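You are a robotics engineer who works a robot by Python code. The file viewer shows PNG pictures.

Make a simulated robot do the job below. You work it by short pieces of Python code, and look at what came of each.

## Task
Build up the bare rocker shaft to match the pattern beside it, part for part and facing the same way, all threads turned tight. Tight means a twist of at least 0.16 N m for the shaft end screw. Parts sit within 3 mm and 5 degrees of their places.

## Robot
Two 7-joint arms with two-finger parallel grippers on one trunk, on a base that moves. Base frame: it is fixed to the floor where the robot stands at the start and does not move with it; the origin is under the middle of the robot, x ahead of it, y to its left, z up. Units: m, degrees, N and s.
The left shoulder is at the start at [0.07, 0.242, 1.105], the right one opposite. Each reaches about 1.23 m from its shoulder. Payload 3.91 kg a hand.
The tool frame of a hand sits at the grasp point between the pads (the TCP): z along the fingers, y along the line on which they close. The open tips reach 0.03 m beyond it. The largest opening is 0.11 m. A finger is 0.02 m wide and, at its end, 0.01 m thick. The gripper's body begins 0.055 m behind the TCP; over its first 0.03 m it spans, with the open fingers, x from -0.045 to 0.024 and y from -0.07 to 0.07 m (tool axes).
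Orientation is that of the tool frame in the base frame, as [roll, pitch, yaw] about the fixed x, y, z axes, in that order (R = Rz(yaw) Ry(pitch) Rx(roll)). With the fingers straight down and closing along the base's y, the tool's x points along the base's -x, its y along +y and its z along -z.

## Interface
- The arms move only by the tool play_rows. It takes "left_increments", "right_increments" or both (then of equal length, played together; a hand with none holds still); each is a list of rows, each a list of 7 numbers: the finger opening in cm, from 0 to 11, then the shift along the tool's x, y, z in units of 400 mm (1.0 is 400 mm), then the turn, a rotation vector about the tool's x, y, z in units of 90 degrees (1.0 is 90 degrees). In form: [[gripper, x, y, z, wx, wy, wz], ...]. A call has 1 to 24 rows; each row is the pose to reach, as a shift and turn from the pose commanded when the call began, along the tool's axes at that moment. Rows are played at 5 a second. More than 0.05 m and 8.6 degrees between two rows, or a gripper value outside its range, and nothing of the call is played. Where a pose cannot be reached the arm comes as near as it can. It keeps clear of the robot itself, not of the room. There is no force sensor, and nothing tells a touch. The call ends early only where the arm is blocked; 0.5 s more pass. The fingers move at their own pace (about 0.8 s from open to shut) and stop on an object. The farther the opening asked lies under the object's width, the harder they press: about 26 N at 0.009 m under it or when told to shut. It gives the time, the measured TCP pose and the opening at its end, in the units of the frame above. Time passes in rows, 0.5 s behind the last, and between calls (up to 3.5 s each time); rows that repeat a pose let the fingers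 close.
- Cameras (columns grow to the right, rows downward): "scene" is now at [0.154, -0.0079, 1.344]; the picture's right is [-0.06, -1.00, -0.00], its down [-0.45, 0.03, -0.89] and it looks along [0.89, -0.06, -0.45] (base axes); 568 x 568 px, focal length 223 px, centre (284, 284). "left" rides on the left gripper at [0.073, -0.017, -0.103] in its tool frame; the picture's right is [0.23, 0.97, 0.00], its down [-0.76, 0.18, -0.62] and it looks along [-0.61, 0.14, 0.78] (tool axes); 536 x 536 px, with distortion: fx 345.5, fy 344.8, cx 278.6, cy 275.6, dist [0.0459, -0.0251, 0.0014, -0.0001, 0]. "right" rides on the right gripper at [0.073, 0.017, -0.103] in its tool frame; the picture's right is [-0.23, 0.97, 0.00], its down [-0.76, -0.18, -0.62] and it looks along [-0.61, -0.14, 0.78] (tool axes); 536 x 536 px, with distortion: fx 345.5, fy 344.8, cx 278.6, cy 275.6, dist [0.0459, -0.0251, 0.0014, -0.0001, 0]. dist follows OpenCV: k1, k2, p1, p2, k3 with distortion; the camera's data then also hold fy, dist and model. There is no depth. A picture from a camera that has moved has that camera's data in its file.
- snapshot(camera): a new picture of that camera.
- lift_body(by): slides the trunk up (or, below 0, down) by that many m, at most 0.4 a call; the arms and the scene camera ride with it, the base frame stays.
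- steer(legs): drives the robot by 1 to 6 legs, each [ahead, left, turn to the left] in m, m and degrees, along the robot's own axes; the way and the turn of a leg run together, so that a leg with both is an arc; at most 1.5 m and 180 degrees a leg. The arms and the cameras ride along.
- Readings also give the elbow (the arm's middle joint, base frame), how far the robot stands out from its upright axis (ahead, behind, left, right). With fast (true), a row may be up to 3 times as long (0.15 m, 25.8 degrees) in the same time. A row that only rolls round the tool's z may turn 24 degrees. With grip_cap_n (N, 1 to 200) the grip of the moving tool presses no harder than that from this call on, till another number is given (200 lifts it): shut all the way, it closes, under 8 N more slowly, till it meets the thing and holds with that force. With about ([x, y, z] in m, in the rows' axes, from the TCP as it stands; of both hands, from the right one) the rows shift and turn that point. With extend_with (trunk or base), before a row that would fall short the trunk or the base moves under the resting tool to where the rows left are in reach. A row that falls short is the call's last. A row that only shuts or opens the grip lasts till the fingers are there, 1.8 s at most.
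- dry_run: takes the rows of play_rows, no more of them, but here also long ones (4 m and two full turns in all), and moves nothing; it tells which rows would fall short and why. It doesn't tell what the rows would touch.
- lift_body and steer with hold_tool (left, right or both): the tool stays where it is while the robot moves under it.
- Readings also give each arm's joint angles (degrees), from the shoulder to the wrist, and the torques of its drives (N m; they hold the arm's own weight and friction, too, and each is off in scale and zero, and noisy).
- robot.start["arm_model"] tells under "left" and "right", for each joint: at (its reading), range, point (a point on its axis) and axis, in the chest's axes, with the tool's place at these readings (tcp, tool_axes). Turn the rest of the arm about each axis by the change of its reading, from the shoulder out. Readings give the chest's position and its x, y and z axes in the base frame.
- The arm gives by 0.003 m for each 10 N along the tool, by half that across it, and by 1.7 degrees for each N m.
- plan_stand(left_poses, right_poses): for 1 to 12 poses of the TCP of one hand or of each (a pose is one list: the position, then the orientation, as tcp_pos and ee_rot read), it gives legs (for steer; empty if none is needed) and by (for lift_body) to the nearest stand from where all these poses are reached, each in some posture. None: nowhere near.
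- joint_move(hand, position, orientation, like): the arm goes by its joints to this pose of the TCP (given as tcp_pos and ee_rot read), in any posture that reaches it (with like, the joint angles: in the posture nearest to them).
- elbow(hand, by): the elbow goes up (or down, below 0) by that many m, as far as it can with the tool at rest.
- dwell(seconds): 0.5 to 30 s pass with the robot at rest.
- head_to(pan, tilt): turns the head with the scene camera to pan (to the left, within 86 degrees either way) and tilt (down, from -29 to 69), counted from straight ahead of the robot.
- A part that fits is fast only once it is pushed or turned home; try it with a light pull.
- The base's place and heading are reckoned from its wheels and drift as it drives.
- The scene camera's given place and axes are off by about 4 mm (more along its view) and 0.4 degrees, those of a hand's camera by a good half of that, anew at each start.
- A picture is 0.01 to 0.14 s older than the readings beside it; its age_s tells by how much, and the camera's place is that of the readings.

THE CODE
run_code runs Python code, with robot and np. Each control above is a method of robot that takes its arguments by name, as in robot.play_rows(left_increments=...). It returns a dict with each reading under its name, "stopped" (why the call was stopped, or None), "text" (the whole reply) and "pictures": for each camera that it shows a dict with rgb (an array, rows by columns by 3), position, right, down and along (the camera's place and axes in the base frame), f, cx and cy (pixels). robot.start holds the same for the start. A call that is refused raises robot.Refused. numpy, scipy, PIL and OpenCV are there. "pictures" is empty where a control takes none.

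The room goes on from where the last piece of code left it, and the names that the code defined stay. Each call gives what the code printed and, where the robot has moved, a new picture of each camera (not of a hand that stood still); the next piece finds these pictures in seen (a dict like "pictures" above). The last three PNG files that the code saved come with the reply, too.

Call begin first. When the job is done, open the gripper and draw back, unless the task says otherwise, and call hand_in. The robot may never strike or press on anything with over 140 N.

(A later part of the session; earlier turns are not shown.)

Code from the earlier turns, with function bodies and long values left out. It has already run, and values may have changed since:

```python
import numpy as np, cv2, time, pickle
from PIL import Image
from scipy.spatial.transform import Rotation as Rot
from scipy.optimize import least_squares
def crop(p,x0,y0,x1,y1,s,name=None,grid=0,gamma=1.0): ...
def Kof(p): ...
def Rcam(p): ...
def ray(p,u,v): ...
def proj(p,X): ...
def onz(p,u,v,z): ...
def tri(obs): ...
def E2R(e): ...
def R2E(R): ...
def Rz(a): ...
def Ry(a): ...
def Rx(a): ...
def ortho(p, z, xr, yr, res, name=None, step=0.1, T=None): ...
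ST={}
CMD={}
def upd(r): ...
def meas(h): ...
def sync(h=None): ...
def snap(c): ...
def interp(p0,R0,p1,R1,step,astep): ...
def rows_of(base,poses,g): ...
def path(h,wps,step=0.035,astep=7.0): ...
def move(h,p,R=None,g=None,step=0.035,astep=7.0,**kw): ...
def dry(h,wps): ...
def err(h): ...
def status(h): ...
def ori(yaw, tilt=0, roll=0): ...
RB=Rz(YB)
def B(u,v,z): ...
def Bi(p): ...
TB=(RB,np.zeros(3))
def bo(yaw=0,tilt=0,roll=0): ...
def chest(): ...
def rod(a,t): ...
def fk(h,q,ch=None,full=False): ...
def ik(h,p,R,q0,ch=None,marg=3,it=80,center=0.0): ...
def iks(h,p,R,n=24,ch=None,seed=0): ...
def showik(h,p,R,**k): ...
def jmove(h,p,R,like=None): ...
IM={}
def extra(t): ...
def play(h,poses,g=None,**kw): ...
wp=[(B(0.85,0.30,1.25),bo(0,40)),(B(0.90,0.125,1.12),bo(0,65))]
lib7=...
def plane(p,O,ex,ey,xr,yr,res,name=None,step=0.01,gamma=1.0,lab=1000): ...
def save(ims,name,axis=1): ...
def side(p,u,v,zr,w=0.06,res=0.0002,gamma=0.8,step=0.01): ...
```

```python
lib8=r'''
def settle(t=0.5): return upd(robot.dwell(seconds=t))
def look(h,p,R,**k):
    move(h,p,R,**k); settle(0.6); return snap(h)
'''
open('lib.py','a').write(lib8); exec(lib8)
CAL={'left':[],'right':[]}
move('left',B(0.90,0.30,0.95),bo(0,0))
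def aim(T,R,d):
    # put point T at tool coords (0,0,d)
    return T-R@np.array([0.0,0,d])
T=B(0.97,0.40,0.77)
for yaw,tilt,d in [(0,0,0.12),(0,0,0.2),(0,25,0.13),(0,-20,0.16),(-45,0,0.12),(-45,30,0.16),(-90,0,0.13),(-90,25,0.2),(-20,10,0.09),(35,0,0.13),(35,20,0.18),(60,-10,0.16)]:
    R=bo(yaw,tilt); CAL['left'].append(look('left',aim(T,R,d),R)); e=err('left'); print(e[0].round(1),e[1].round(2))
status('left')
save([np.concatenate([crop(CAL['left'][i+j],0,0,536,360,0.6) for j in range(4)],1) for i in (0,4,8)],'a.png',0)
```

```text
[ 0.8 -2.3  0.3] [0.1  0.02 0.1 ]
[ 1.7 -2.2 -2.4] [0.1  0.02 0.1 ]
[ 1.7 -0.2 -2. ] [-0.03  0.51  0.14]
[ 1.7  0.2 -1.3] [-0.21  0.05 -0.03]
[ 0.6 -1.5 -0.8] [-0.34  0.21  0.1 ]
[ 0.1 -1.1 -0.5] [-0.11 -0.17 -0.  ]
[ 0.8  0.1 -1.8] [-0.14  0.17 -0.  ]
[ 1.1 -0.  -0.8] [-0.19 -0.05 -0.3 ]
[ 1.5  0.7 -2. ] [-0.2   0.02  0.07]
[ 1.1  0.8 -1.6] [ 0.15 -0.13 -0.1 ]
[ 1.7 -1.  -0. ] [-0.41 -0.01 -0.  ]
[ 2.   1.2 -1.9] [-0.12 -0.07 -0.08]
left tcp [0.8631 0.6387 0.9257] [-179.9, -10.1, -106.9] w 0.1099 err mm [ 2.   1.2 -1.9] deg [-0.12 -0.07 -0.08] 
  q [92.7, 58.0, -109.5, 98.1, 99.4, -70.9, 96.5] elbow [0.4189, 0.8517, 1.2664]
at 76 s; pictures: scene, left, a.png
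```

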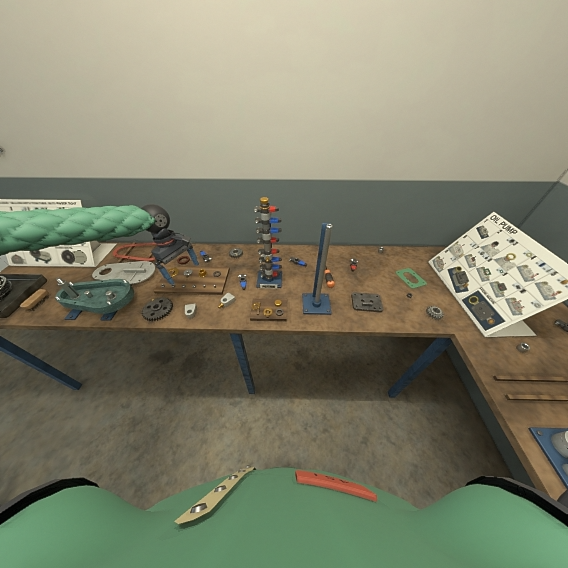

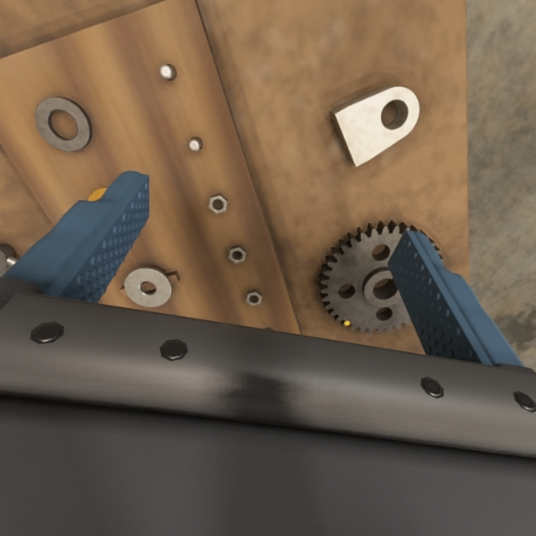

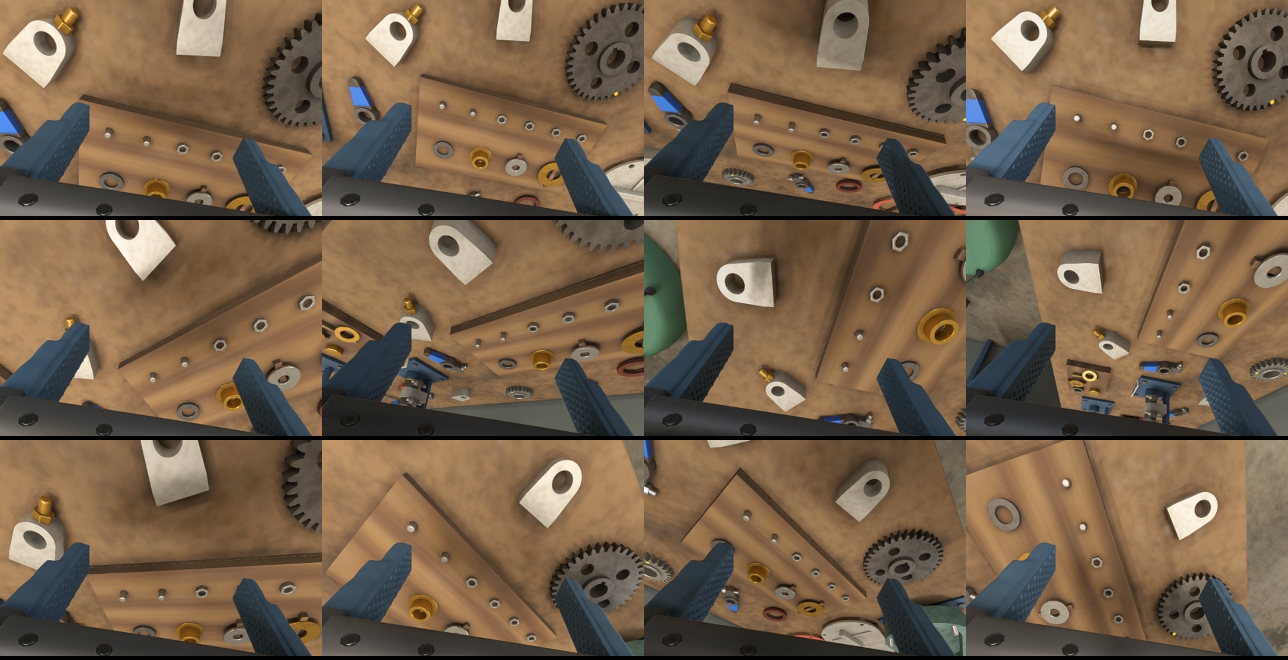

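```python
move('left',B(0.85,0.45,1.10),bo(0,20))
move('right',B(0.80,-0.40,1.28),bo(0,0))
T=B(1.0,-0.37,0.77)
for yaw,tilt,d in [(0,0,0.2),(0,0,0.11),(0,25,0.13),(0,-20,0.16),(45,0,0.12),(45,25,0.16),(85,0,0.13),(70,15,0.2),(20,10,0.09),(-35,0,0.13),(-35,20,0.18),(-60,-10,0.16)]:
    R=bo(yaw,tilt); CAL['right'].append(look('right',aim(T,R,d),R)); e=err('right'); print(e[0].round(1),e[1].round(2))
status('right')
save([np.concatenate([crop(CAL['right'][i+j],0,0,536,360,0.6) for j in range(4)],1) for i in (0,4,8)],'a.png',0)
```

```text
[5.7 2.7 4.8] [ 0.07 -0.29 -0.1 ]
[5.4 2.9 3.6] [ 0.07 -0.29 -0.1 ]
[3.8 0.7 5.4] [ 0.51 -0.19 -0.29]
[4.6 1.6 4.6] [-0.05 -0.22 -0.37]
[3.6 0.3 4.5] [ 0.2  -0.24 -0.3 ]
[2.6 1.7 4.2] [ 0.21 -0.24 -0.24]
[6.1 2.7 4.4] [ 0.17 -0.48 -0.4 ]
[2.4 2.7 4.9] [ 0.18 -0.22 -0.05]
[2.4 1.3 5.1] [ 0.05 -0.08 -0.1 ]
[3.2 1.2 5.1] [ 0.43 -0.28 -0.2 ]
[ 5.6 -0.9  5.2] [ 0.14 -0.16 -0.13]
[2.6 1.7 4.6] [ 0.2  -0.36 -0.27]
right tcp [ 1.0797 -0.1504  0.9322] [179.6, -9.9, 133.0] w 0.1099 err mm [2.6 1.7 4.6] deg [ 0.2  -0.36 -0.27] 
  q [87.4, 59.8, -102.4, 90.7, 98.5, -74.5, 88.9] elbow [0.7199, -0.4928, 1.2538]
at 113 s; pictures: scene, right, left, a.png
```

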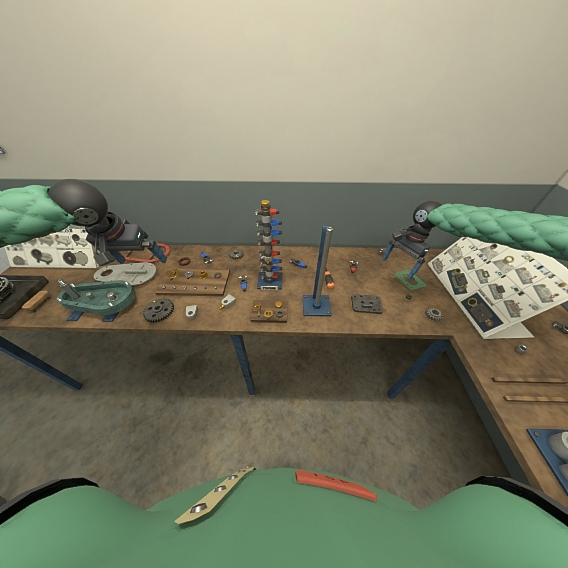

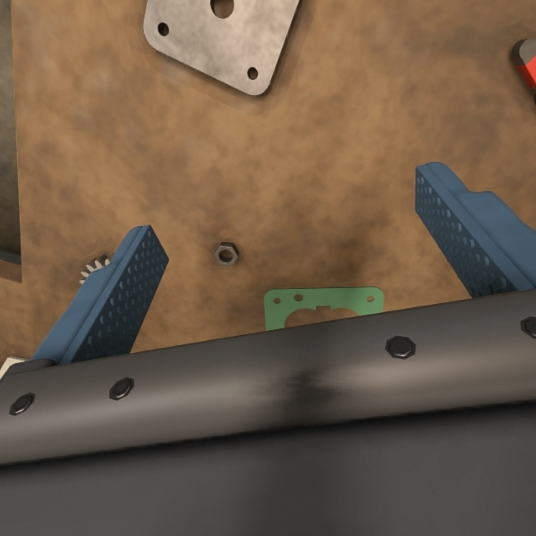

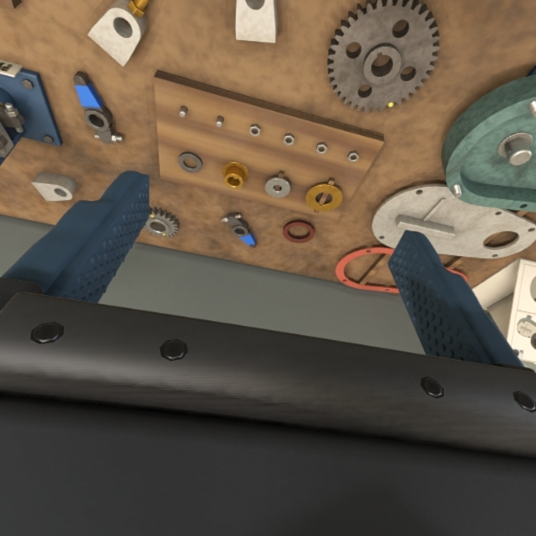

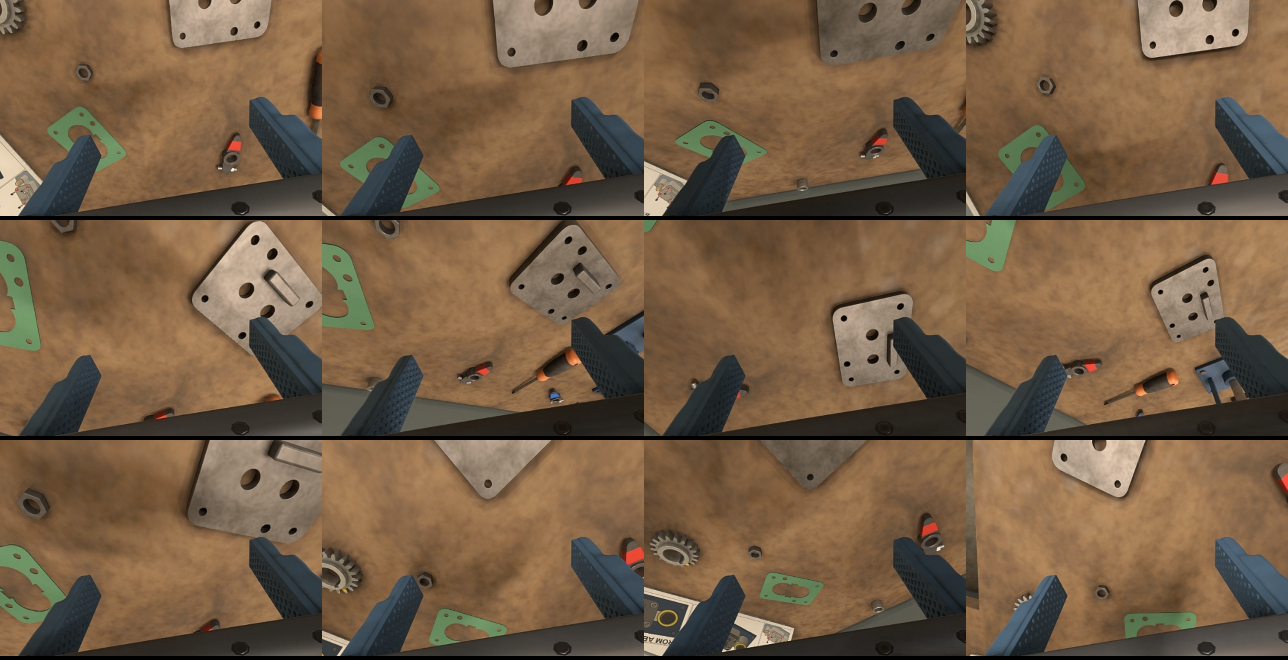

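```python
lib9=r'''
def gmask(h):
    m=np.full((536,536),255,np.uint8)
    if h=='left':
        pl=[[(0,270),(70,195),(115,162),(156,166),(156,225),(110,295),(420,345),(380,262),(403,222),(430,228),(475,275),(536,355),(536,536),(0,536)]]
    else:
        pl=[[(0,355),(30,345),(85,265),(135,218),(158,218),(176,258),(138,345),(462,292),(408,215),(408,160),(445,155),(500,185),(536,215),(536,536),(0,536)]]
    cv2.fillPoly(m,[np.array(pl[0],np.int32)],0); m[:3]=0;m[:,:3]=0;m[:,-3:]=0
    return m
def applyd(p,d):
    q=dict(p); R=Rcam(p); q['position']=np.array(p['position'])+R@d[:3]; R2=R@Rot.from_rotvec(d[3:6]).as_matrix()
    q['right'],q['down'],q['along']=R2.T; return q
def warp(p,h,z,ur,vr,res):
    us=np.arange(ur[0],ur[1],res);vs=np.arange(vr[0],vr[1],res);U,V=np.meshgrid(us,vs,indexing='ij')
    W=np.stack([U.ravel(),V.ravel(),np.full(U.size,z)],1)@RB.T
    uv=proj(p,W).astype(np.float32); c=(W-p['position'])@Rcam(p); uv[(c[:,2]<0.01)]=-10
    mx,my=uv[:,0].reshape(U.shape),uv[:,1].reshape(U.shape)
    rgb=np.ascontiguousarray(p['rgb']).astype(np.float32)
    g=cv2.remap(np.log(rgb.mean(2)+5),mx,my,cv2.INTER_LINEAR)
    wood=((rgb[...,0]>1.15*rgb[...,1])&(rgb[...,1]>1.2*rgb[...,2])&(rgb[...,1]<2.0*rgb[...,2])&(rgb[...,0]<1.6*rgb[...,1])).astype(np.uint8)*255
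    wood=cv2.erode(cv2.medianBlur(wood,5),np.ones((5,5)))
    m=cv2.remap(gmask(h)&wood,mx,my,cv2.INTER_NEAREST)>0
    mf=m.astype(np.float32)
    bl=lambda s: cv2.GaussianBlur(g*mf,(0,0),s)/(cv2.GaussianBlur(mf,(0,0),s)+1e-6)
    return ((bl(1.3)-bl(7))*mf).astype(np.float32),m
def subpix(r,y,x):
    f=lambda a,b,c: 0.5*(a-c)/(a-2*b+c) if (a-2*b+c)<0 else 0
    return y+f(r[y-1,x],r[y,x],r[y+1,x]),x+f(r[y,x-1],r[y,x],r[y,x+1])
def matches(ps,h,z,ur,vr,res=0.0006,hw=22,sr=16,stp=22,excl=None):
    Ws=[warp(p,h,z,ur,vr,res) for p in ps]; out=[]
    for i in range(len(ps)):
        for j in range(i+1,len(ps)):
            (a,ma),(b,mb)=Ws[i],Ws[j]
            for y in range(hw+sr,a.shape[0]-hw-sr,stp):
                for x in range(hw+sr,a.shape[1]-hw-sr,stp):
                    if excl and excl(ur[0]+y*res,vr[0]+x*res): continue
                    if not(ma[y-hw:y+hw+1,x-hw:x+hw+1].all() and mb[y-hw:y+hw+1,x-hw:x+hw+1].all()): continue
                    r=cv2.matchTemplate(b[y-hw-sr:y+hw+sr+1,x-hw-sr:x+hw+sr+1],a[y-hw:y+hw+1,x-hw:x+hw+1],cv2.TM_CCOEFF_NORMED)
                    yy,xx=np.unravel_index(r.argmax(),r.shape)
                    if r.max()<0.7 or min(yy,xx)==0 or max(yy,xx)==2*sr: continue
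                    fy,fx=subpix(r,yy,xx)
                    A=B(ur[0]+y*res,vr[0]+x*res,z);Bq=B(ur[0]+(y+fy-sr)*res,vr[0]+(x+fx-sr)*res,z)
                    out.append((i,j,(A-ps[i]['position'])@Rcam(ps[i]),(Bq-ps[j]['position'])@Rcam(ps[j])))
    return out
def calib(raw,M,x0=None,sp=0.0005,sa=0.1):
    n=len(raw);I=np.array([m[0] for m in M]);J=np.array([m[1] for m in M]);A=np.array([m[2] for m in M]);Bq=np.array([m[3] for m in M])
    R0=np.array([Rcam(p) for p in raw]);P0=np.array([p['position'] for p in raw])
    def f(x):
        d=x[:6];z=x[6];e=x[7:].reshape(n,6)
        R=Rot.from_rotvec(e[:,3:]).as_matrix()@R0@Rot.from_rotvec(d[3:]).as_matrix(); P=P0+R0@d[:3]+e[:,:3]
        def hit(K,D):
            w=np.einsum('nij,nj->ni',R[K],D); return (P[K]+w*((z-P[K,2])/w[:,2])[:,None])[:,:2]
        r=(hit(I,A)-hit(J,Bq)).ravel()/0.0004
        r=np.sign(r)*np.sqrt(np.log1p(r*r))*0.5
        return np.r_[r,(e[:,:3]/sp).ravel(),(e[:,3:]/np.radians(sa)).ravel(),d[:3]/0.003,d[3:]/np.radians(0.3)]
    if x0 is None: x0=np.zeros(7+6*n);x0[6]=0.765
    s=least_squares(f,x0,x_scale=0.001,max_nfev=60)
    C=np.linalg.inv(s.jac.T@s.jac); return s.x,np.sqrt(np.diag(C)),np.median(np.abs(s.fun[:2*len(M)]))*2*0.4
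'''
open('lib.py','a').write(lib9); exec(lib9)
DC={}
t0=time.time()
for h,ur,vr,ex in [('left',(0.83,1.02),(0.15,0.62),lambda u,v:u>0.985 and v>0.29),('right',(0.83,1.25),(-0.62,-0.12),None)]:
    raw=CAL[h]; x=None; ps=raw; z=0.765
    for it in range(2):
        M=matches(ps,h,z,ur,vr,excl=ex,hw=18,stp=18 if h=='left' else 30)
        x,sd,res=calib(raw,M,x); z=x[6]
        ps=[]
        for p,e in zip(raw,x[7:].reshape(-1,6)):
            q=applyd(p,x[:6]);q['position']=q['position']+e[:3];q['right'],q['down'],q['along']=(Rot.from_rotvec(e[3:]).as_matrix()@Rcam(q)).T;ps.append(q)
        print(h,len(M),'d mm',x[:3]*1000,sd[:3]*1000,'deg',np.degrees(x[3:6]),np.degrees(sd[3:6]),'z',z,sd[6],'res',res,time.time()-t0)
    e=x[7:].reshape(-1,6); print(np.c_[e[:,:3]*1000,np.degrees(e[:,3:])].round(2))
    DC[h]=x[:6]
```

```text
left 4111 d mm [-0.9613 -1.8662  0.5815] [0.4799 0.7251 1.2106] deg [-0.0176  0.3257  0.0459] [0.0585 0.1257 0.1022] z 0.7597581704785642 0.000707629773972505 res 0.1684473615306082 13.118672609329224
left 4174 d mm [-0.9128 -1.8686  0.4144] [0.4785 0.722  1.2102] deg [-0.0302  0.2924  0.092 ] [0.0578 0.125  0.1018] z 0.759732510567725 0.0007059417942046326 res 0.1537747083994476 26.07482385635376
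[[-0.27 -0.11  0.61  0.01  0.06  0.01]
 [-0.19  0.34 -0.23  0.07  0.04 -0.07]
 [-0.25  0.    0.17  0.01 -0.01  0.03]
 [-0.09  0.29 -0.42  0.08  0.01  0.04]
 [ 0.06 -0.11 -0.07 -0.08 -0.   -0.01]
 [-0.28 -0.12 -0.08 -0.04 -0.02 -0.04]
 [-0.28 -0.15 -0.18  0.06  0.01  0.08]
 [ 0.42 -0.07 -0.09  0.12 -0.05  0.06]
 [ 0.06  0.1   0.68 -0.   -0.04 -0.  ]
 [ 0.53 -0.17  0.51  0.04 -0.06 -0.01]
 [ 0.21  0.38 -0.64  0.02 -0.07 -0.06]
 [ 0.08 -0.38 -0.26 -0.06 -0.05 -0.02]]
right 6355 d mm [-0.6582 -1.159   4.7058] [0.3112 0.6471 1.1219] deg [-0.2311  0.0504  0.0605] [0.0361 0.0855 0.0796] z 0.7595798167906754 0.0006867388928077302 res 0.09736914051059833 42.79442024230957
right 6447 d mm [-0.6072 -1.1366  4.4857] [0.3102 0.6473 1.1214] deg [-0.2443  0.0298  0.0757] [0.0359 0.0848 0.0792] z 0.7596054228530005 0.0006874693044073986 res 0.08417477772445309 60.28776812553406
[[ 0.74 -0.11  0.45  0.05 -0.02  0.  ]
 [-0.37  0.45  0.54 -0.   -0.02 -0.03]
 [ 0.16 -0.28  0.3  -0.01 -0.05  0.05]
 [-0.14 -0.26  0.46 -0.    0.03  0.02]
 [-0.27  0.23  0.08  0.03 -0.1  -0.1 ]
 [-0.17  0.48 -0.13 -0.05 -0.02  0.03]
 [-0.05 -0.4  -0.54 -0.03 -0.05  0.01]
 [ 0.39  0.44 -0.12  0.   -0.03  0.05]
 [-0.33 -0.69  0.29  0.03  0.04  0.  ]
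 [ 0.52  0.12  0.38  0.01 -0.02  0.03]
 [-0.48 -0.06 -0.55  0.03 -0.01 -0.06]
 [ 0.01  0.08 -1.15  0.06  0.01 -0.04]]
at 113 s; pictures: none, as the robot has not moved
```

```python
NOM={}
for h in CAL:
    ps=CAL[h]
    t=np.array([p['tcp'][1].T@(p['position']-p['tcp'][0]) for p in ps]); Rr=Rot.from_matrix([p['tcp'][1].T@Rcam(p) for p in ps])
    NOM[h]=(t.mean(0),Rr.mean().as_matrix()); print(h,t.mean(0)*1000,t.std(0)*1000,np.degrees((Rr*Rr.mean().inv()).as_rotvec().std(0)))
lib10=r'''
def fix(p,h):
    q=applyd(p,DC[h]); R=Rcam(p)@NOM[h][1].T; q['tcp']=(np.array(p['position'])-R@NOM[h][0],R); q['hand']=h; q['raw']={k:p[k] for k in('position','right','down','along')}
    return q
def snap(c):
    p=dict(robot.snapshot(camera=c)['pictures'][c])
    if c!='scene': p=fix(p,c); p['w']=ST.get(c+'_grip_width')
    return p
def T2W(p,X): return np.array(X,float)@p['tcp'][1].T+p['tcp'][0]
def W2T(p,X): return (np.array(X,float)-p['tcp'][0])@p['tcp'][1]
def draw(p,polys,box=None,s=3,name=None,gamma=1.0,flip=False,grid=0,pad=25):
    uv=[proj(p,P_) for P_ in polys]
    if box is None:
        a=np.vstack(uv); box=(a[:,0].min()-pad,a[:,1].min()-pad,a[:,0].max()+pad,a[:,1].max()+pad)
    x0,y0=int(max(0,box[0])),int(max(0,box[1]))
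    c=crop(p,*box,s,gamma=gamma,grid=grid)
    for u in uv:
        pts=(((u-[x0,y0]+0.5)*s-0.5)*16).round().astype(np.int32)
        if len(u)==1: cv2.circle(c,tuple(int(a) for a in pts[0]),32,(0,255,0),-1,cv2.LINE_AA,4)
        else: cv2.polylines(c,[pts],False,(0,255,0),1,cv2.LINE_AA,4)
    if flip: c=c[::-1,::-1].copy()
    if name: Image.fromarray(c).save(name)
    return c
def fingers(p,w=None):
    w=p['w'] if w is None else w
    return [T2W(p,[[0.01,s*w/2,-0.02],[0.01,s*w/2,0.03],[-0.01,s*w/2,0.03],[-0.01,s*w/2,-0.02]]) for s in(1,-1)]
'''
open('lib.py','a').write(lib10); exec(lib10)
for h in CAL:
    p=fix(CAL[h][1],h)
    draw(p,fingers(p,0.11),(100,140,480,320),3.4,h+'.png',gamma=0.7,grid=20)
for k in IM: IM[k]=fix(IM[k],'right' if k[0]=='r' else 'left')
```

```text
left [  74.1886  -17.2591 -102.5005] [0.6812 1.1724 0.7989] [0.0741 0.0718 0.0632]
right [  73.7162   16.5527 -102.9876] [0.8399 0.9332 0.9717] [0.0598 0.0615 0.0851]
at 113 s; pictures: left.png, right.png
```

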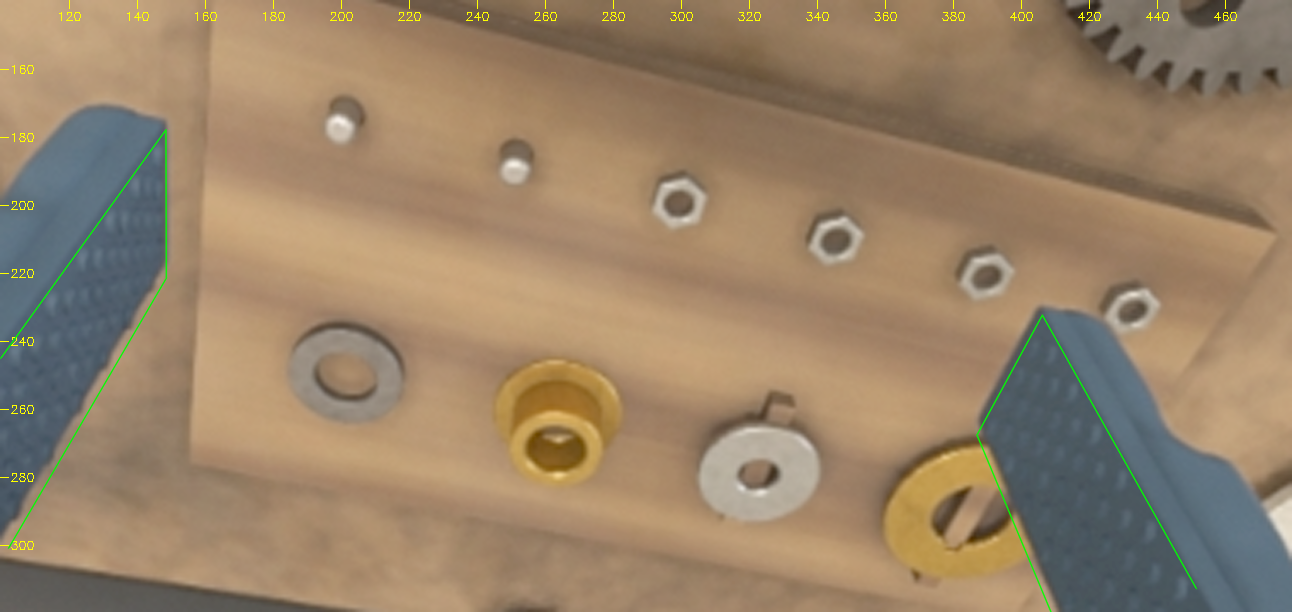

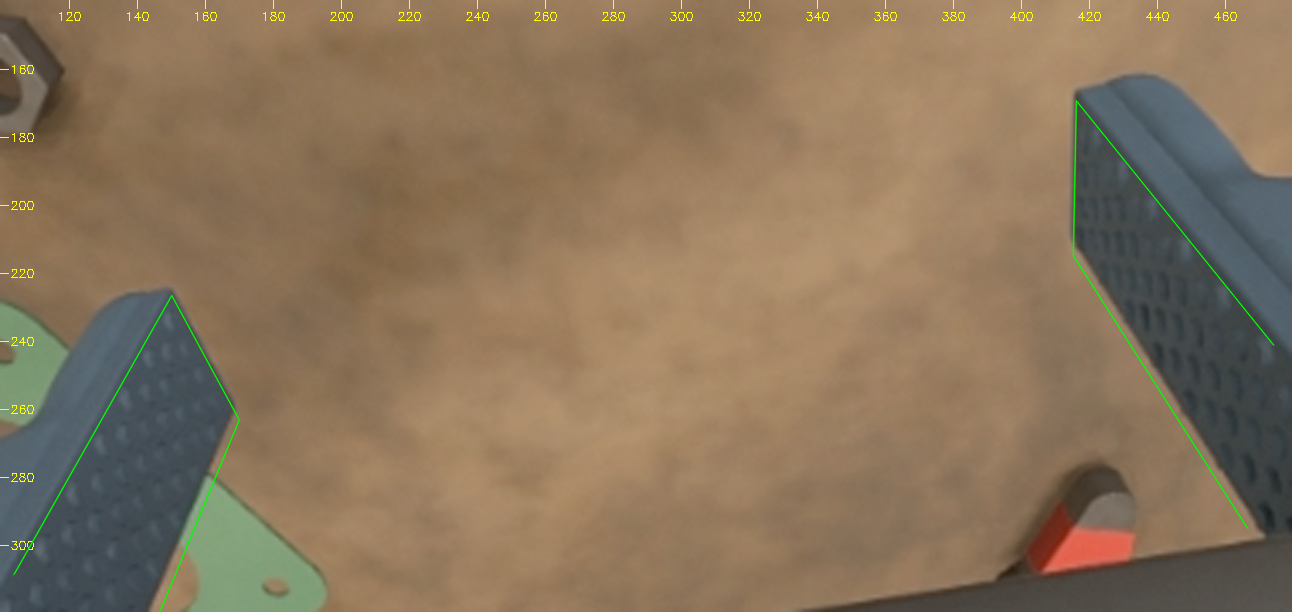

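```python
NOM['left']=(np.array([0.0734,-0.017,-0.1028]),NOM['left'][1]); NOM['right']=(np.array([0.0734,0.017,-0.1028]),NOM['right'][1])
lib11=r'''
def resync(h):
    settle(0.5); p=snap(h); CMD[h]=p['tcp']; return p
'''
open('lib.py','a').write(lib11); exec(lib11)
resync('left'); resync('right')
move('right',B(0.95,-0.35,1.10),bo(30,20))
wp=[(B(0.93,-0.20,1.15),bo(80,55))]
print(dry('right',wp))
IM['s1']=look('right',*wp[0]); status('right')
IM['s2']=look('right',B(0.93,-0.20,1.02),bo(80,55))
IM['s3']=look('right',B(0.93,-0.20,0.88),bo(80,50)); status('right')
save([side(IM['s1'],0.93,-0.085,(1.0,1.16)),side(IM['s3'],0.93,-0.085,(0.74,0.9))],'a.png')
```

```text
every row is in reach
right tcp [0.9515 0.0179 1.1487] [179.9, 55.2, -87.0] w 0.1099 err mm [ 0.4  0.2 -1.3] deg [ 0.2   0.07 -0.12] 
  q [78.9, 68.5, -78.2, 114.3, 124.4, -49.5, -48.2] elbow [0.6621, -0.5456, 1.2379]
right tcp [0.9513 0.0207 0.8785] [-179.8, 50.2, -86.6] w 0.1099 err mm [ 0.2  3.  -1.5] deg [ 0.21 -0.12  0.05] 
  q [63.1, 63.0, -86.1, 106.4, 116.5, -38.2, -61.5] elbow [0.6726, -0.5168, 1.1505]
at 124 s; pictures: scene, right, a.png
```

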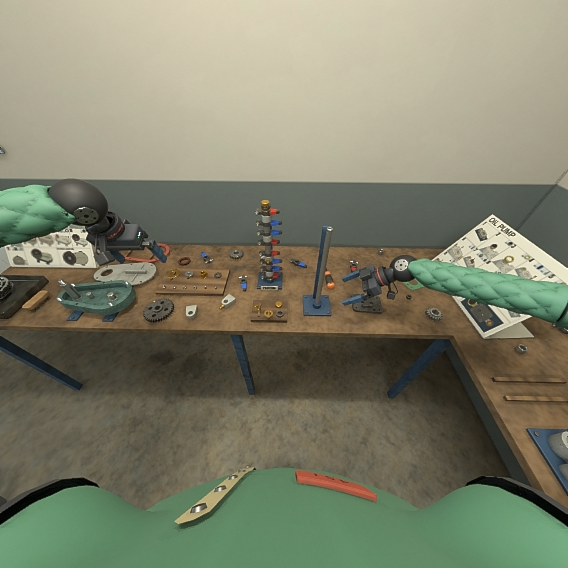

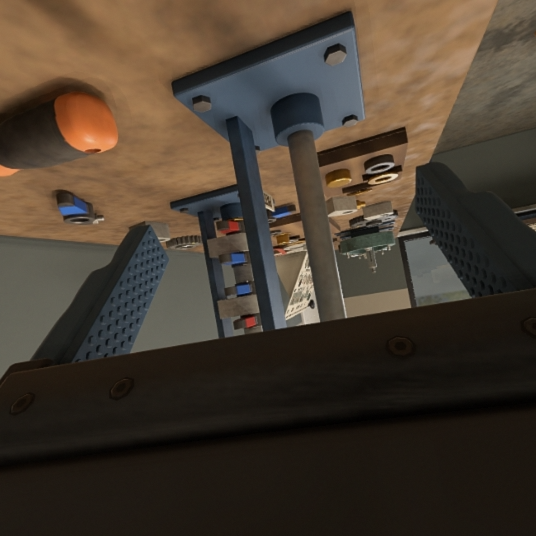

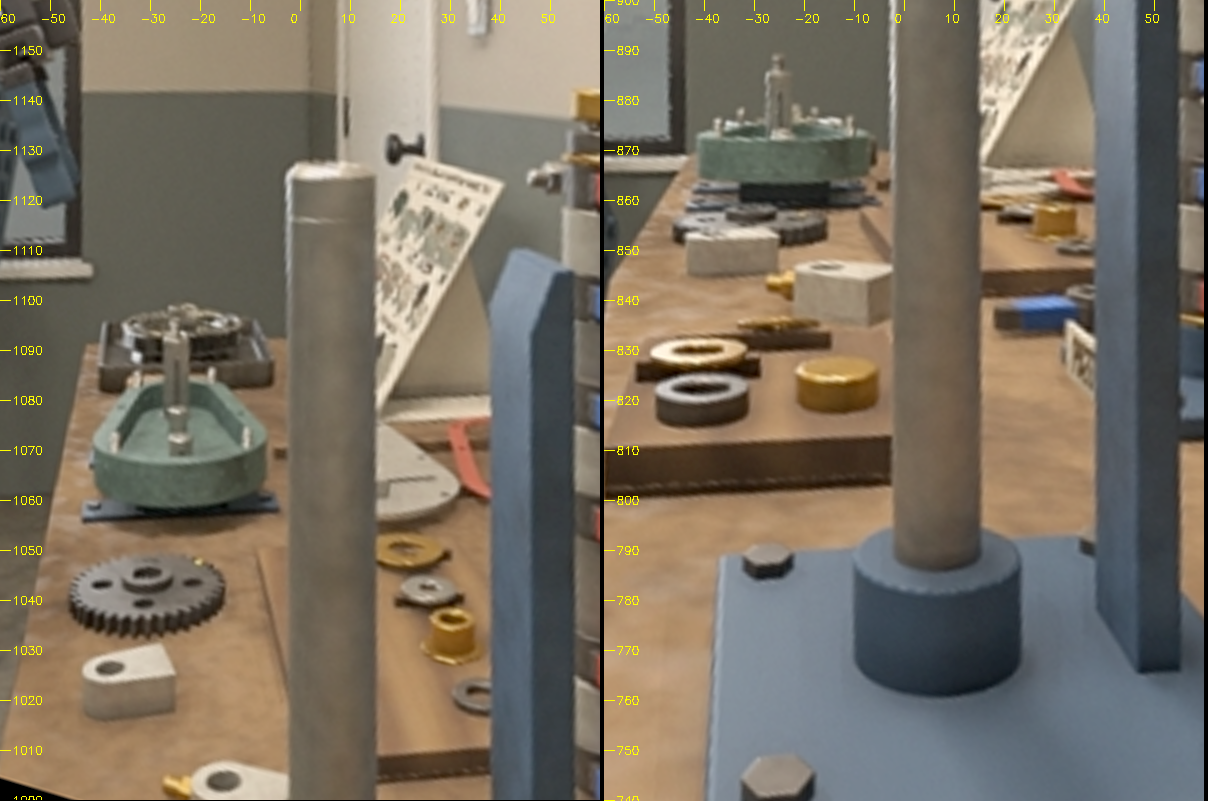

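```python
move('right',B(0.93,-0.30,1.10),bo(80,55))
wp=[(B(0.82,0.2,1.2),bo(0,30)),(B(0.83,-0.07,1.17),bo(0,50))]
print(dry('left',wp)); play('left',path('left',wp)); settle(); IM['s4']=snap('left'); status('left')
IM['s5']=look('left',B(0.83,-0.07,1.02),bo(-20,50))
IM['s6']=look('left',B(0.84,-0.07,0.88),bo(-20,45)); status('left')
move('left',B(0.83,-0.07,1.20),bo(-10,40))
IM['s7']=look('left',B(0.93,-0.085,1.19),bo(0,0)); status('left')
save([side(IM['s4'],0.935,-0.085,(1.0,1.16)),side(IM['s6'],0.935,-0.085,(0.74,0.9))],'a.png')
save(crop(IM['s7'],130,0,430,330,3)[::-1,::-1].copy(),'b.png')
```

```text
every row is in reach
left tcp [0.8204 0.1184 1.1692] [179.5, 49.9, -167.3] w 0.1099 err mm [-3.7 -3.  -0.8] deg [ 0.29  0.17 -0.12] 
  q [105.3, 15.6, -100.2, 127.9, 51.6, -95.9, 113.1] elbow [0.6891, 0.5765, 1.4114]
left tcp [0.8325 0.1252 0.8801] [179.8, 45.0, 173.2] w 0.1099 err mm [-1.3  1.5  0.1] deg [ 0.14 -0.02  0.14] 
  q [87.1, 16.9, -119.6, 120.8, 22.4, -72.6, 106.9] elbow [0.6936, 0.5936, 1.2343]
left tcp [0.9224 0.1277 1.1902] [180.0, -0.2, -166.8] w 0.1099 err mm [-2.4 -1.9  0.2] deg [-0.05  0.19  0.  ] 
  q [102.1, 16.1, -92.7, 98.2, 101.3, -88.8, 81.5] elbow [0.6941, 0.584, 1.388]
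at 140 s; pictures: scene, right, left, a.png, b.png
```

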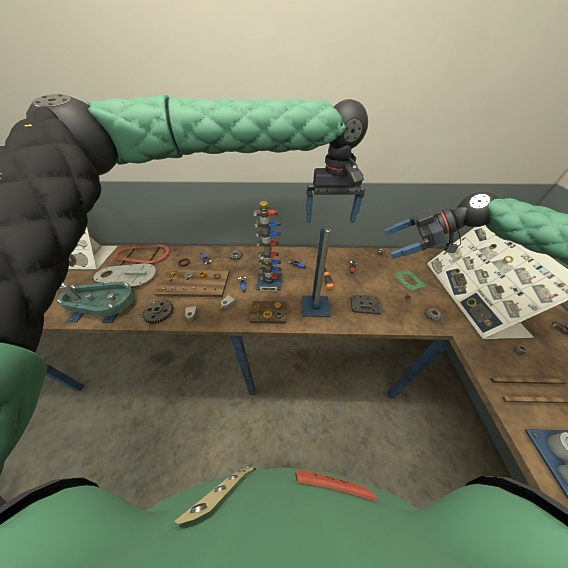

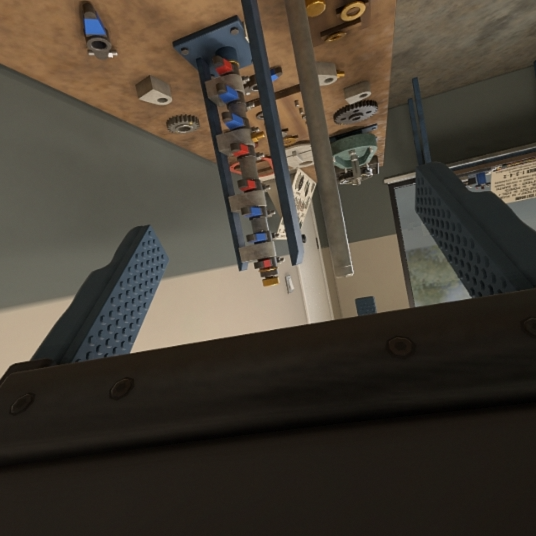

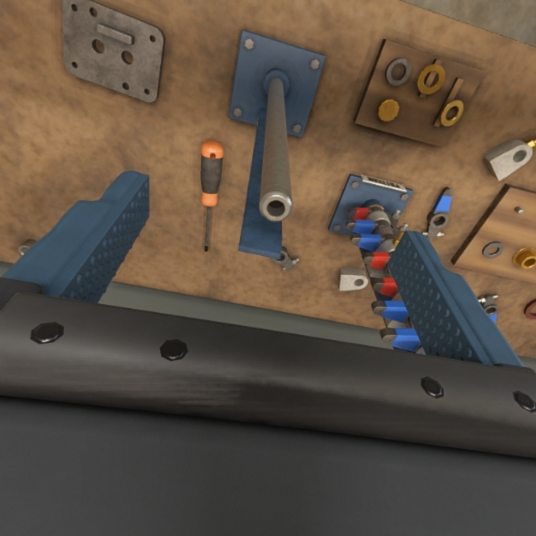

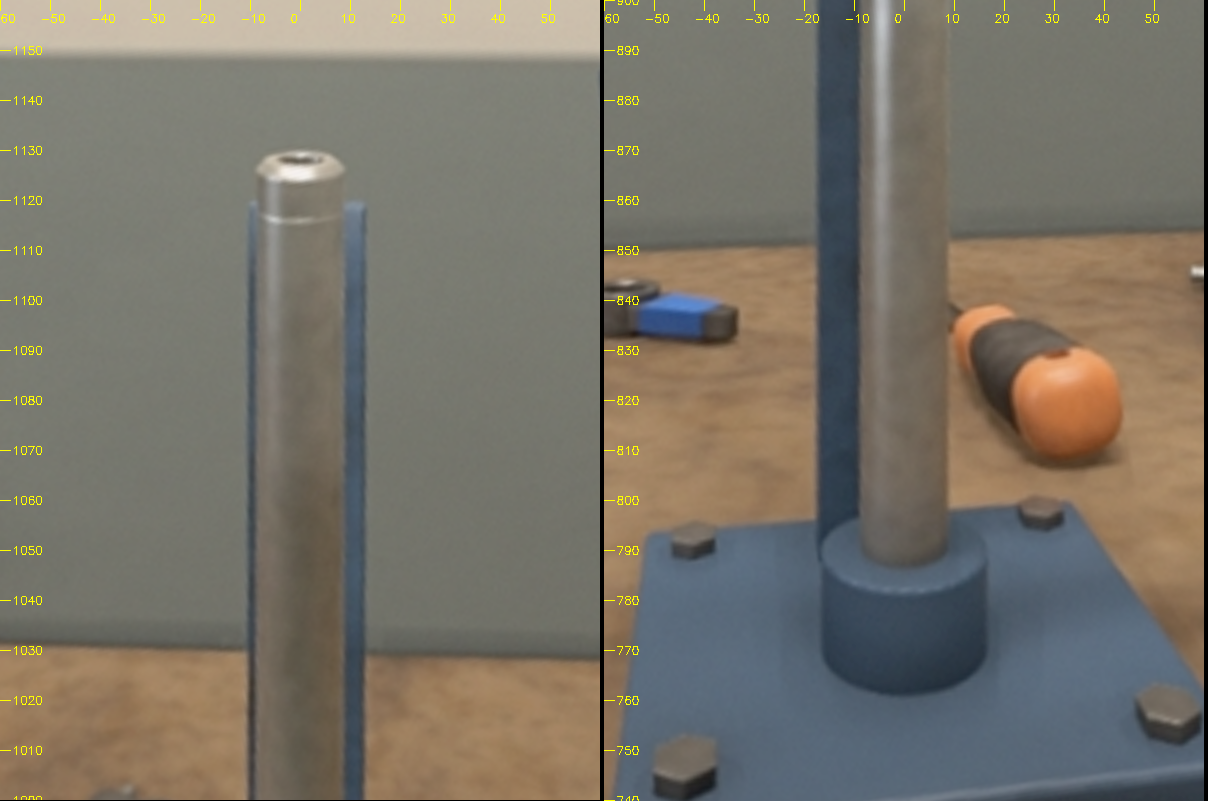

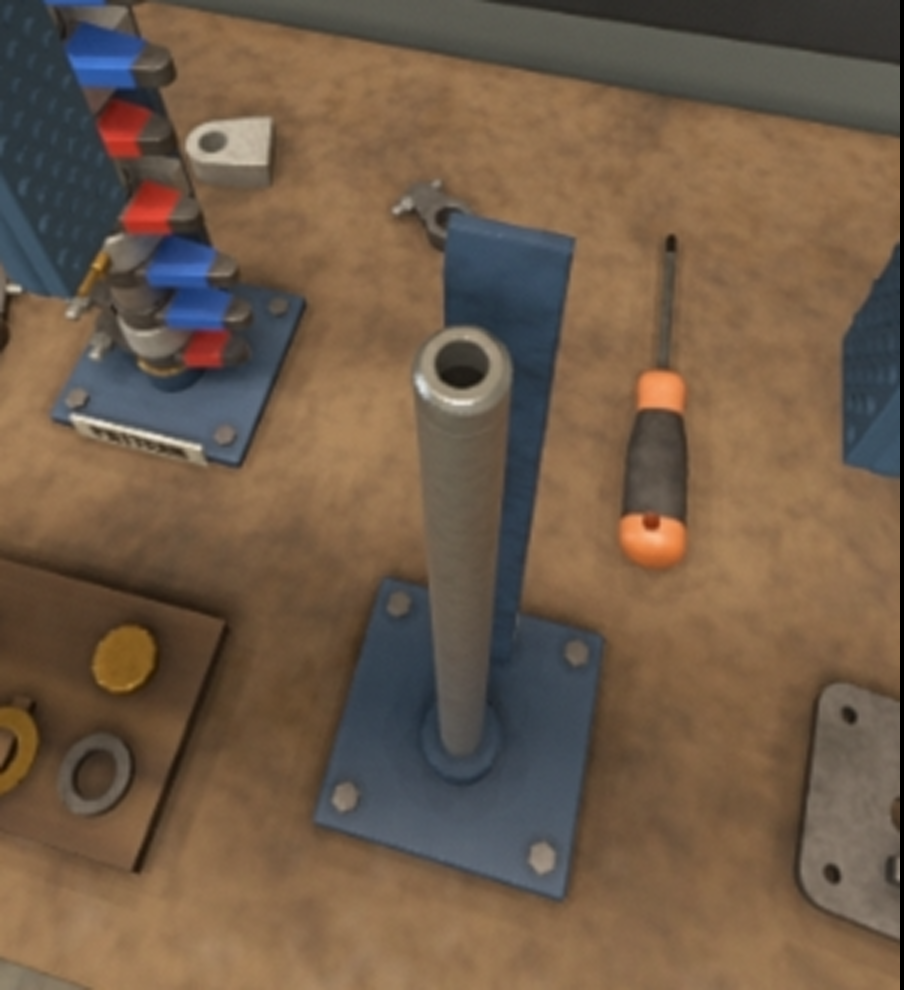

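```python
lib12=r'''
EU=RB@np.array([1.0,0,0]);EV=RB@np.array([0,1.0,0]);EZ=np.array([0,0,1.0])
def top(p,u,v,z,w=0.05,res=0.0002,gamma=0.8,step=0.01,h=None):
    # right = -v, up = +u ; labels relative to (u,v)
    h=w if h is None else h
    return plane(p,B(u,v,z),-EV,EU,(-w,w),(-h,h),res,step=step,gamma=gamma)
'''
open('lib.py','a').write(lib12); exec(lib12)
CL=[fix(p,'left') for p in CAL['left']]; CR=[fix(p,'right') for p in CAL['right']]
save([top(IM['s7'],0.9365,-0.0853,0.77,0.07,0.00023),top(IM['p7'],1.085,0.11,0.77,0.07,0.00023)],'a.png')
save([top(CL[11],0.905,0.41,0.785,0.04,0.0002),top(CL[1],0.96,0.28,0.785,0.04,0.0002),top(CL[6],0.905,0.41,0.785,0.04,0.0002)],'b.png')
save([top(IM['t1'],0.915,0.11,0.782,0.08,0.00025),top(CL[1],1.08,0.22,0.775,0.06,0.00025)],'c.png')
```

```text
at 140 s; pictures: a.png, b.png, c.png
```

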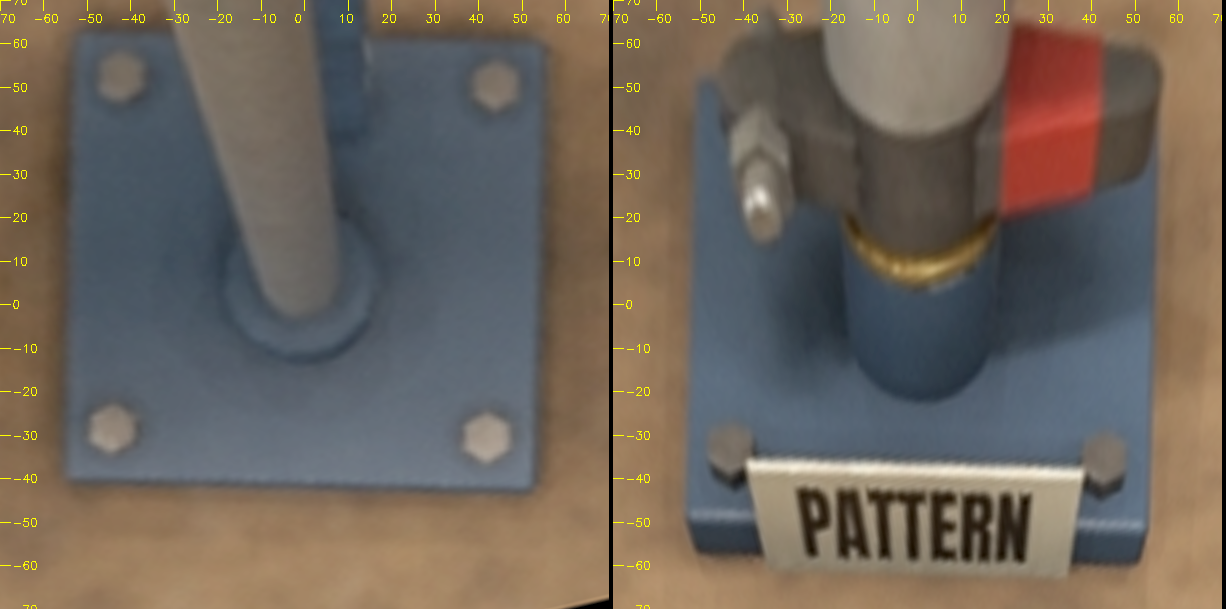

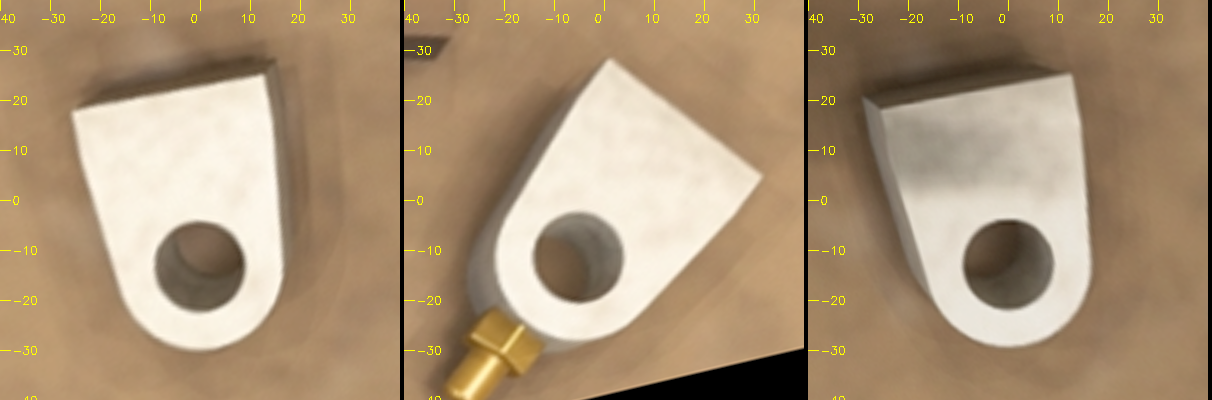

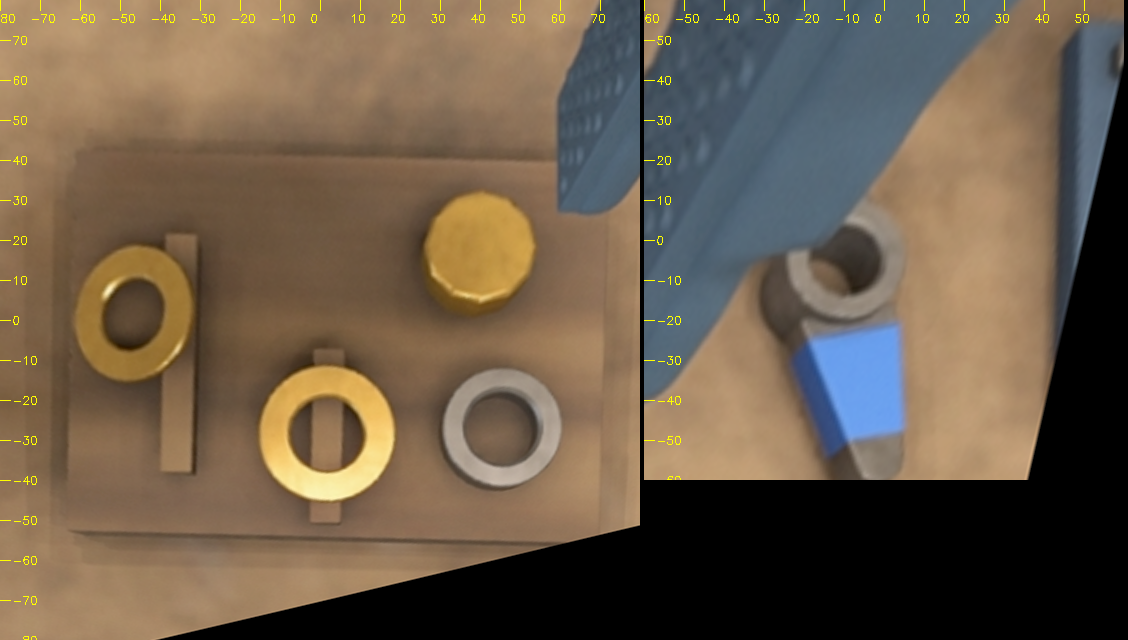

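```python
SHW=B(0.9365,-0.0853,0); PATW=B(1.081,0.1095,0)
YB=11.8; RB=Rz(YB); TB=(RB,np.zeros(3)); EU=RB[:,0].copy();EV=RB[:,1].copy()
print(Bi(SHW),Bi(PATW))
move('left',B(0.85,-0.02,1.20),bo(0,0),g=4); settle(); pl=snap('left')
pr=look('right',B(0.80,-0.27,1.30),bo(90,72)); status('right')
P_,R_=pl['tcp']
im=plane(pr,P_,-R_[:,0],-R_[:,2],(-0.14,0.1),(-0.05,0.26),0.0003,step=0.01,gamma=0.6); save(im,'a.png')
```

```text
[ 0.9383 -0.0624  0.    ] [1.078  0.1359 0.    ]
right tcp [ 0.8388 -0.1036  1.2959] [179.8, 71.9, -78.5] w 0.1099 err mm [ 0.5 -2.9 -4.1] deg [-0.11  0.04 -0.11] 
  q [72.5, 86.1, -62.1, 122.5, 156.2, -58.3, -66.3] elbow [0.5173, -0.6291, 1.2768]
at 145 s; pictures: scene, right, left, a.png
```

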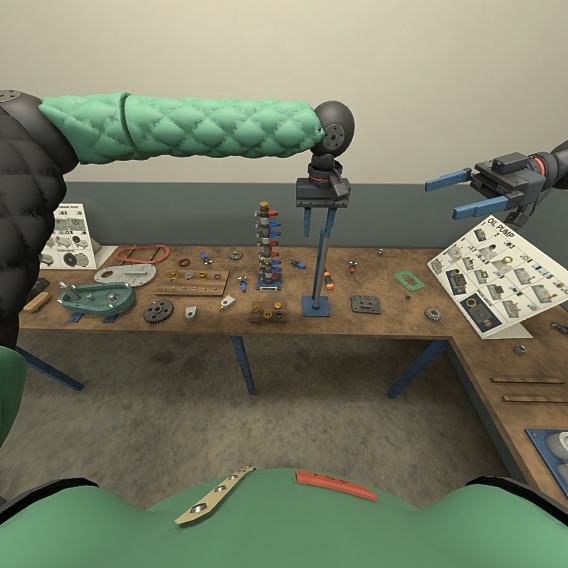

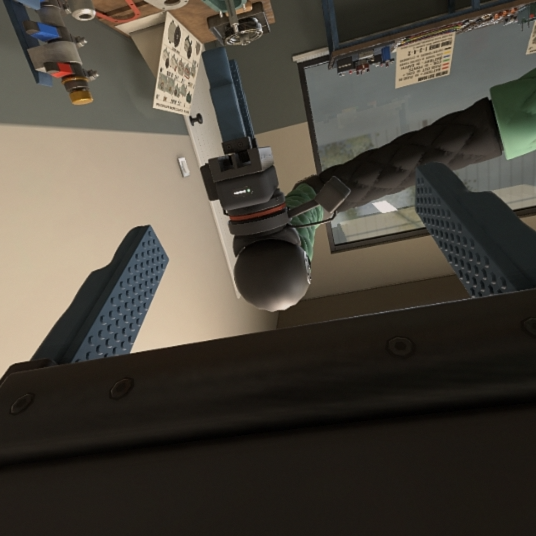

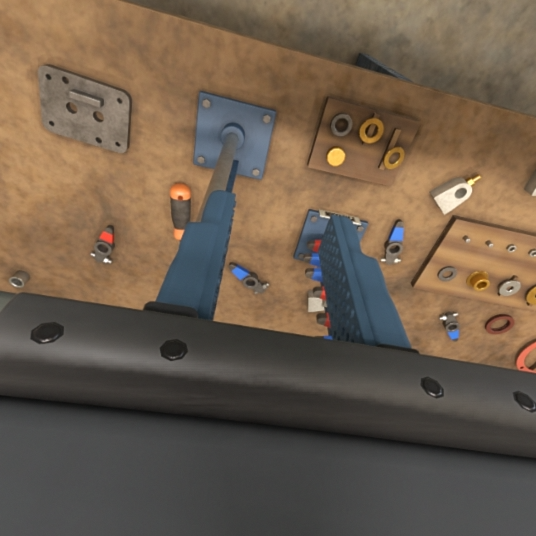

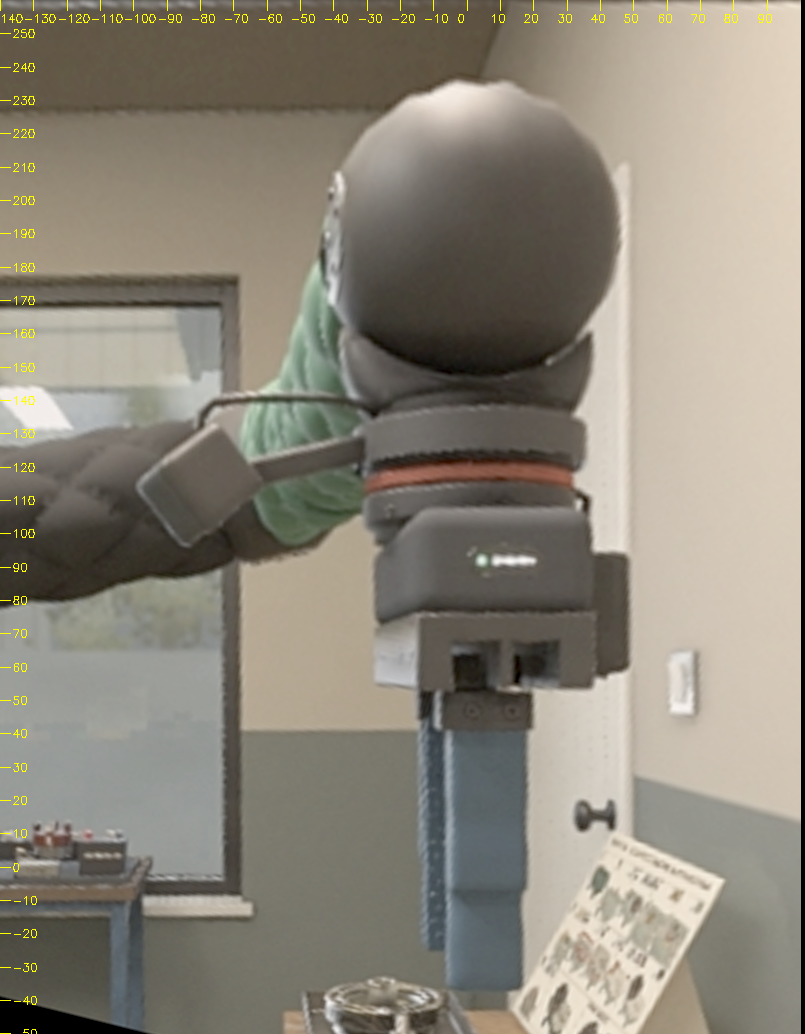

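```python
ortho(IM['r2'],0.775,(0.55,1.45),(-1.25,-0.35),0.001,'a.png',T=TB)
p=snap('left')
ortho(p,0.775,(0.8,1.45),(-0.55,0.55),0.001,'b.png',T=TB)
# card corners
print('top near',Bi(tri([(IM['r2'],722/2.4,205/2.4),(IM['r1'],407/2.4,607/2.4)])[0]))
print('bot near',Bi(tri([(IM['r2'],947/2.4,38/2.4),(IM['r1'],616/2.4,287/2.4)])[0]))
print('bot far',Bi(tri([(IM['r2'],971/2.4,605/2.4),(IM['r1'],930/2.4,622/2.4)])[0]))
print('foot',Bi(onz(IM['r2'],636/2.4,137/2.4,0.762)),Bi(onz(IM['r2'],760/2.4,645/2.4,0.762)))
print('corner',Bi(onz(IM['r2'],545/2.4,770/2.4,0.76)),Bi(onz(IM['r2'],205/2.4,0/2.4,0.76)),Bi(onz(IM['r2'],1110/2.4,688/2.4,0.76)))
print('inner corner',Bi(onz(IM['r1'],733/2.4,197/2.4,0.76)))
print(Bi([ST['robot x, y, heading'][0],ST['robot x, y, heading'][1],0]),ST['robot x, y, heading'])
```

```text
top near [ 0.8157 -0.8087  1.0209]
bot near [ 0.8073 -0.6575  0.7583]
bot far [ 1.2321 -0.6328  0.756 ]
foot [ 0.816  -0.8492  0.762 ] [ 1.2344 -0.8272  0.762 ]
corner [ 1.3567 -1.0759  0.76  ] [ 0.7013 -1.0766  0.76  ] [ 1.3601 -0.4997  0.76  ]
inner corner [ 0.8176 -0.5562  0.76  ]
[0.2136 0.0494 0.    ] [0.199, 0.092, 13.4]
at 145 s; pictures: a.png, b.png
```

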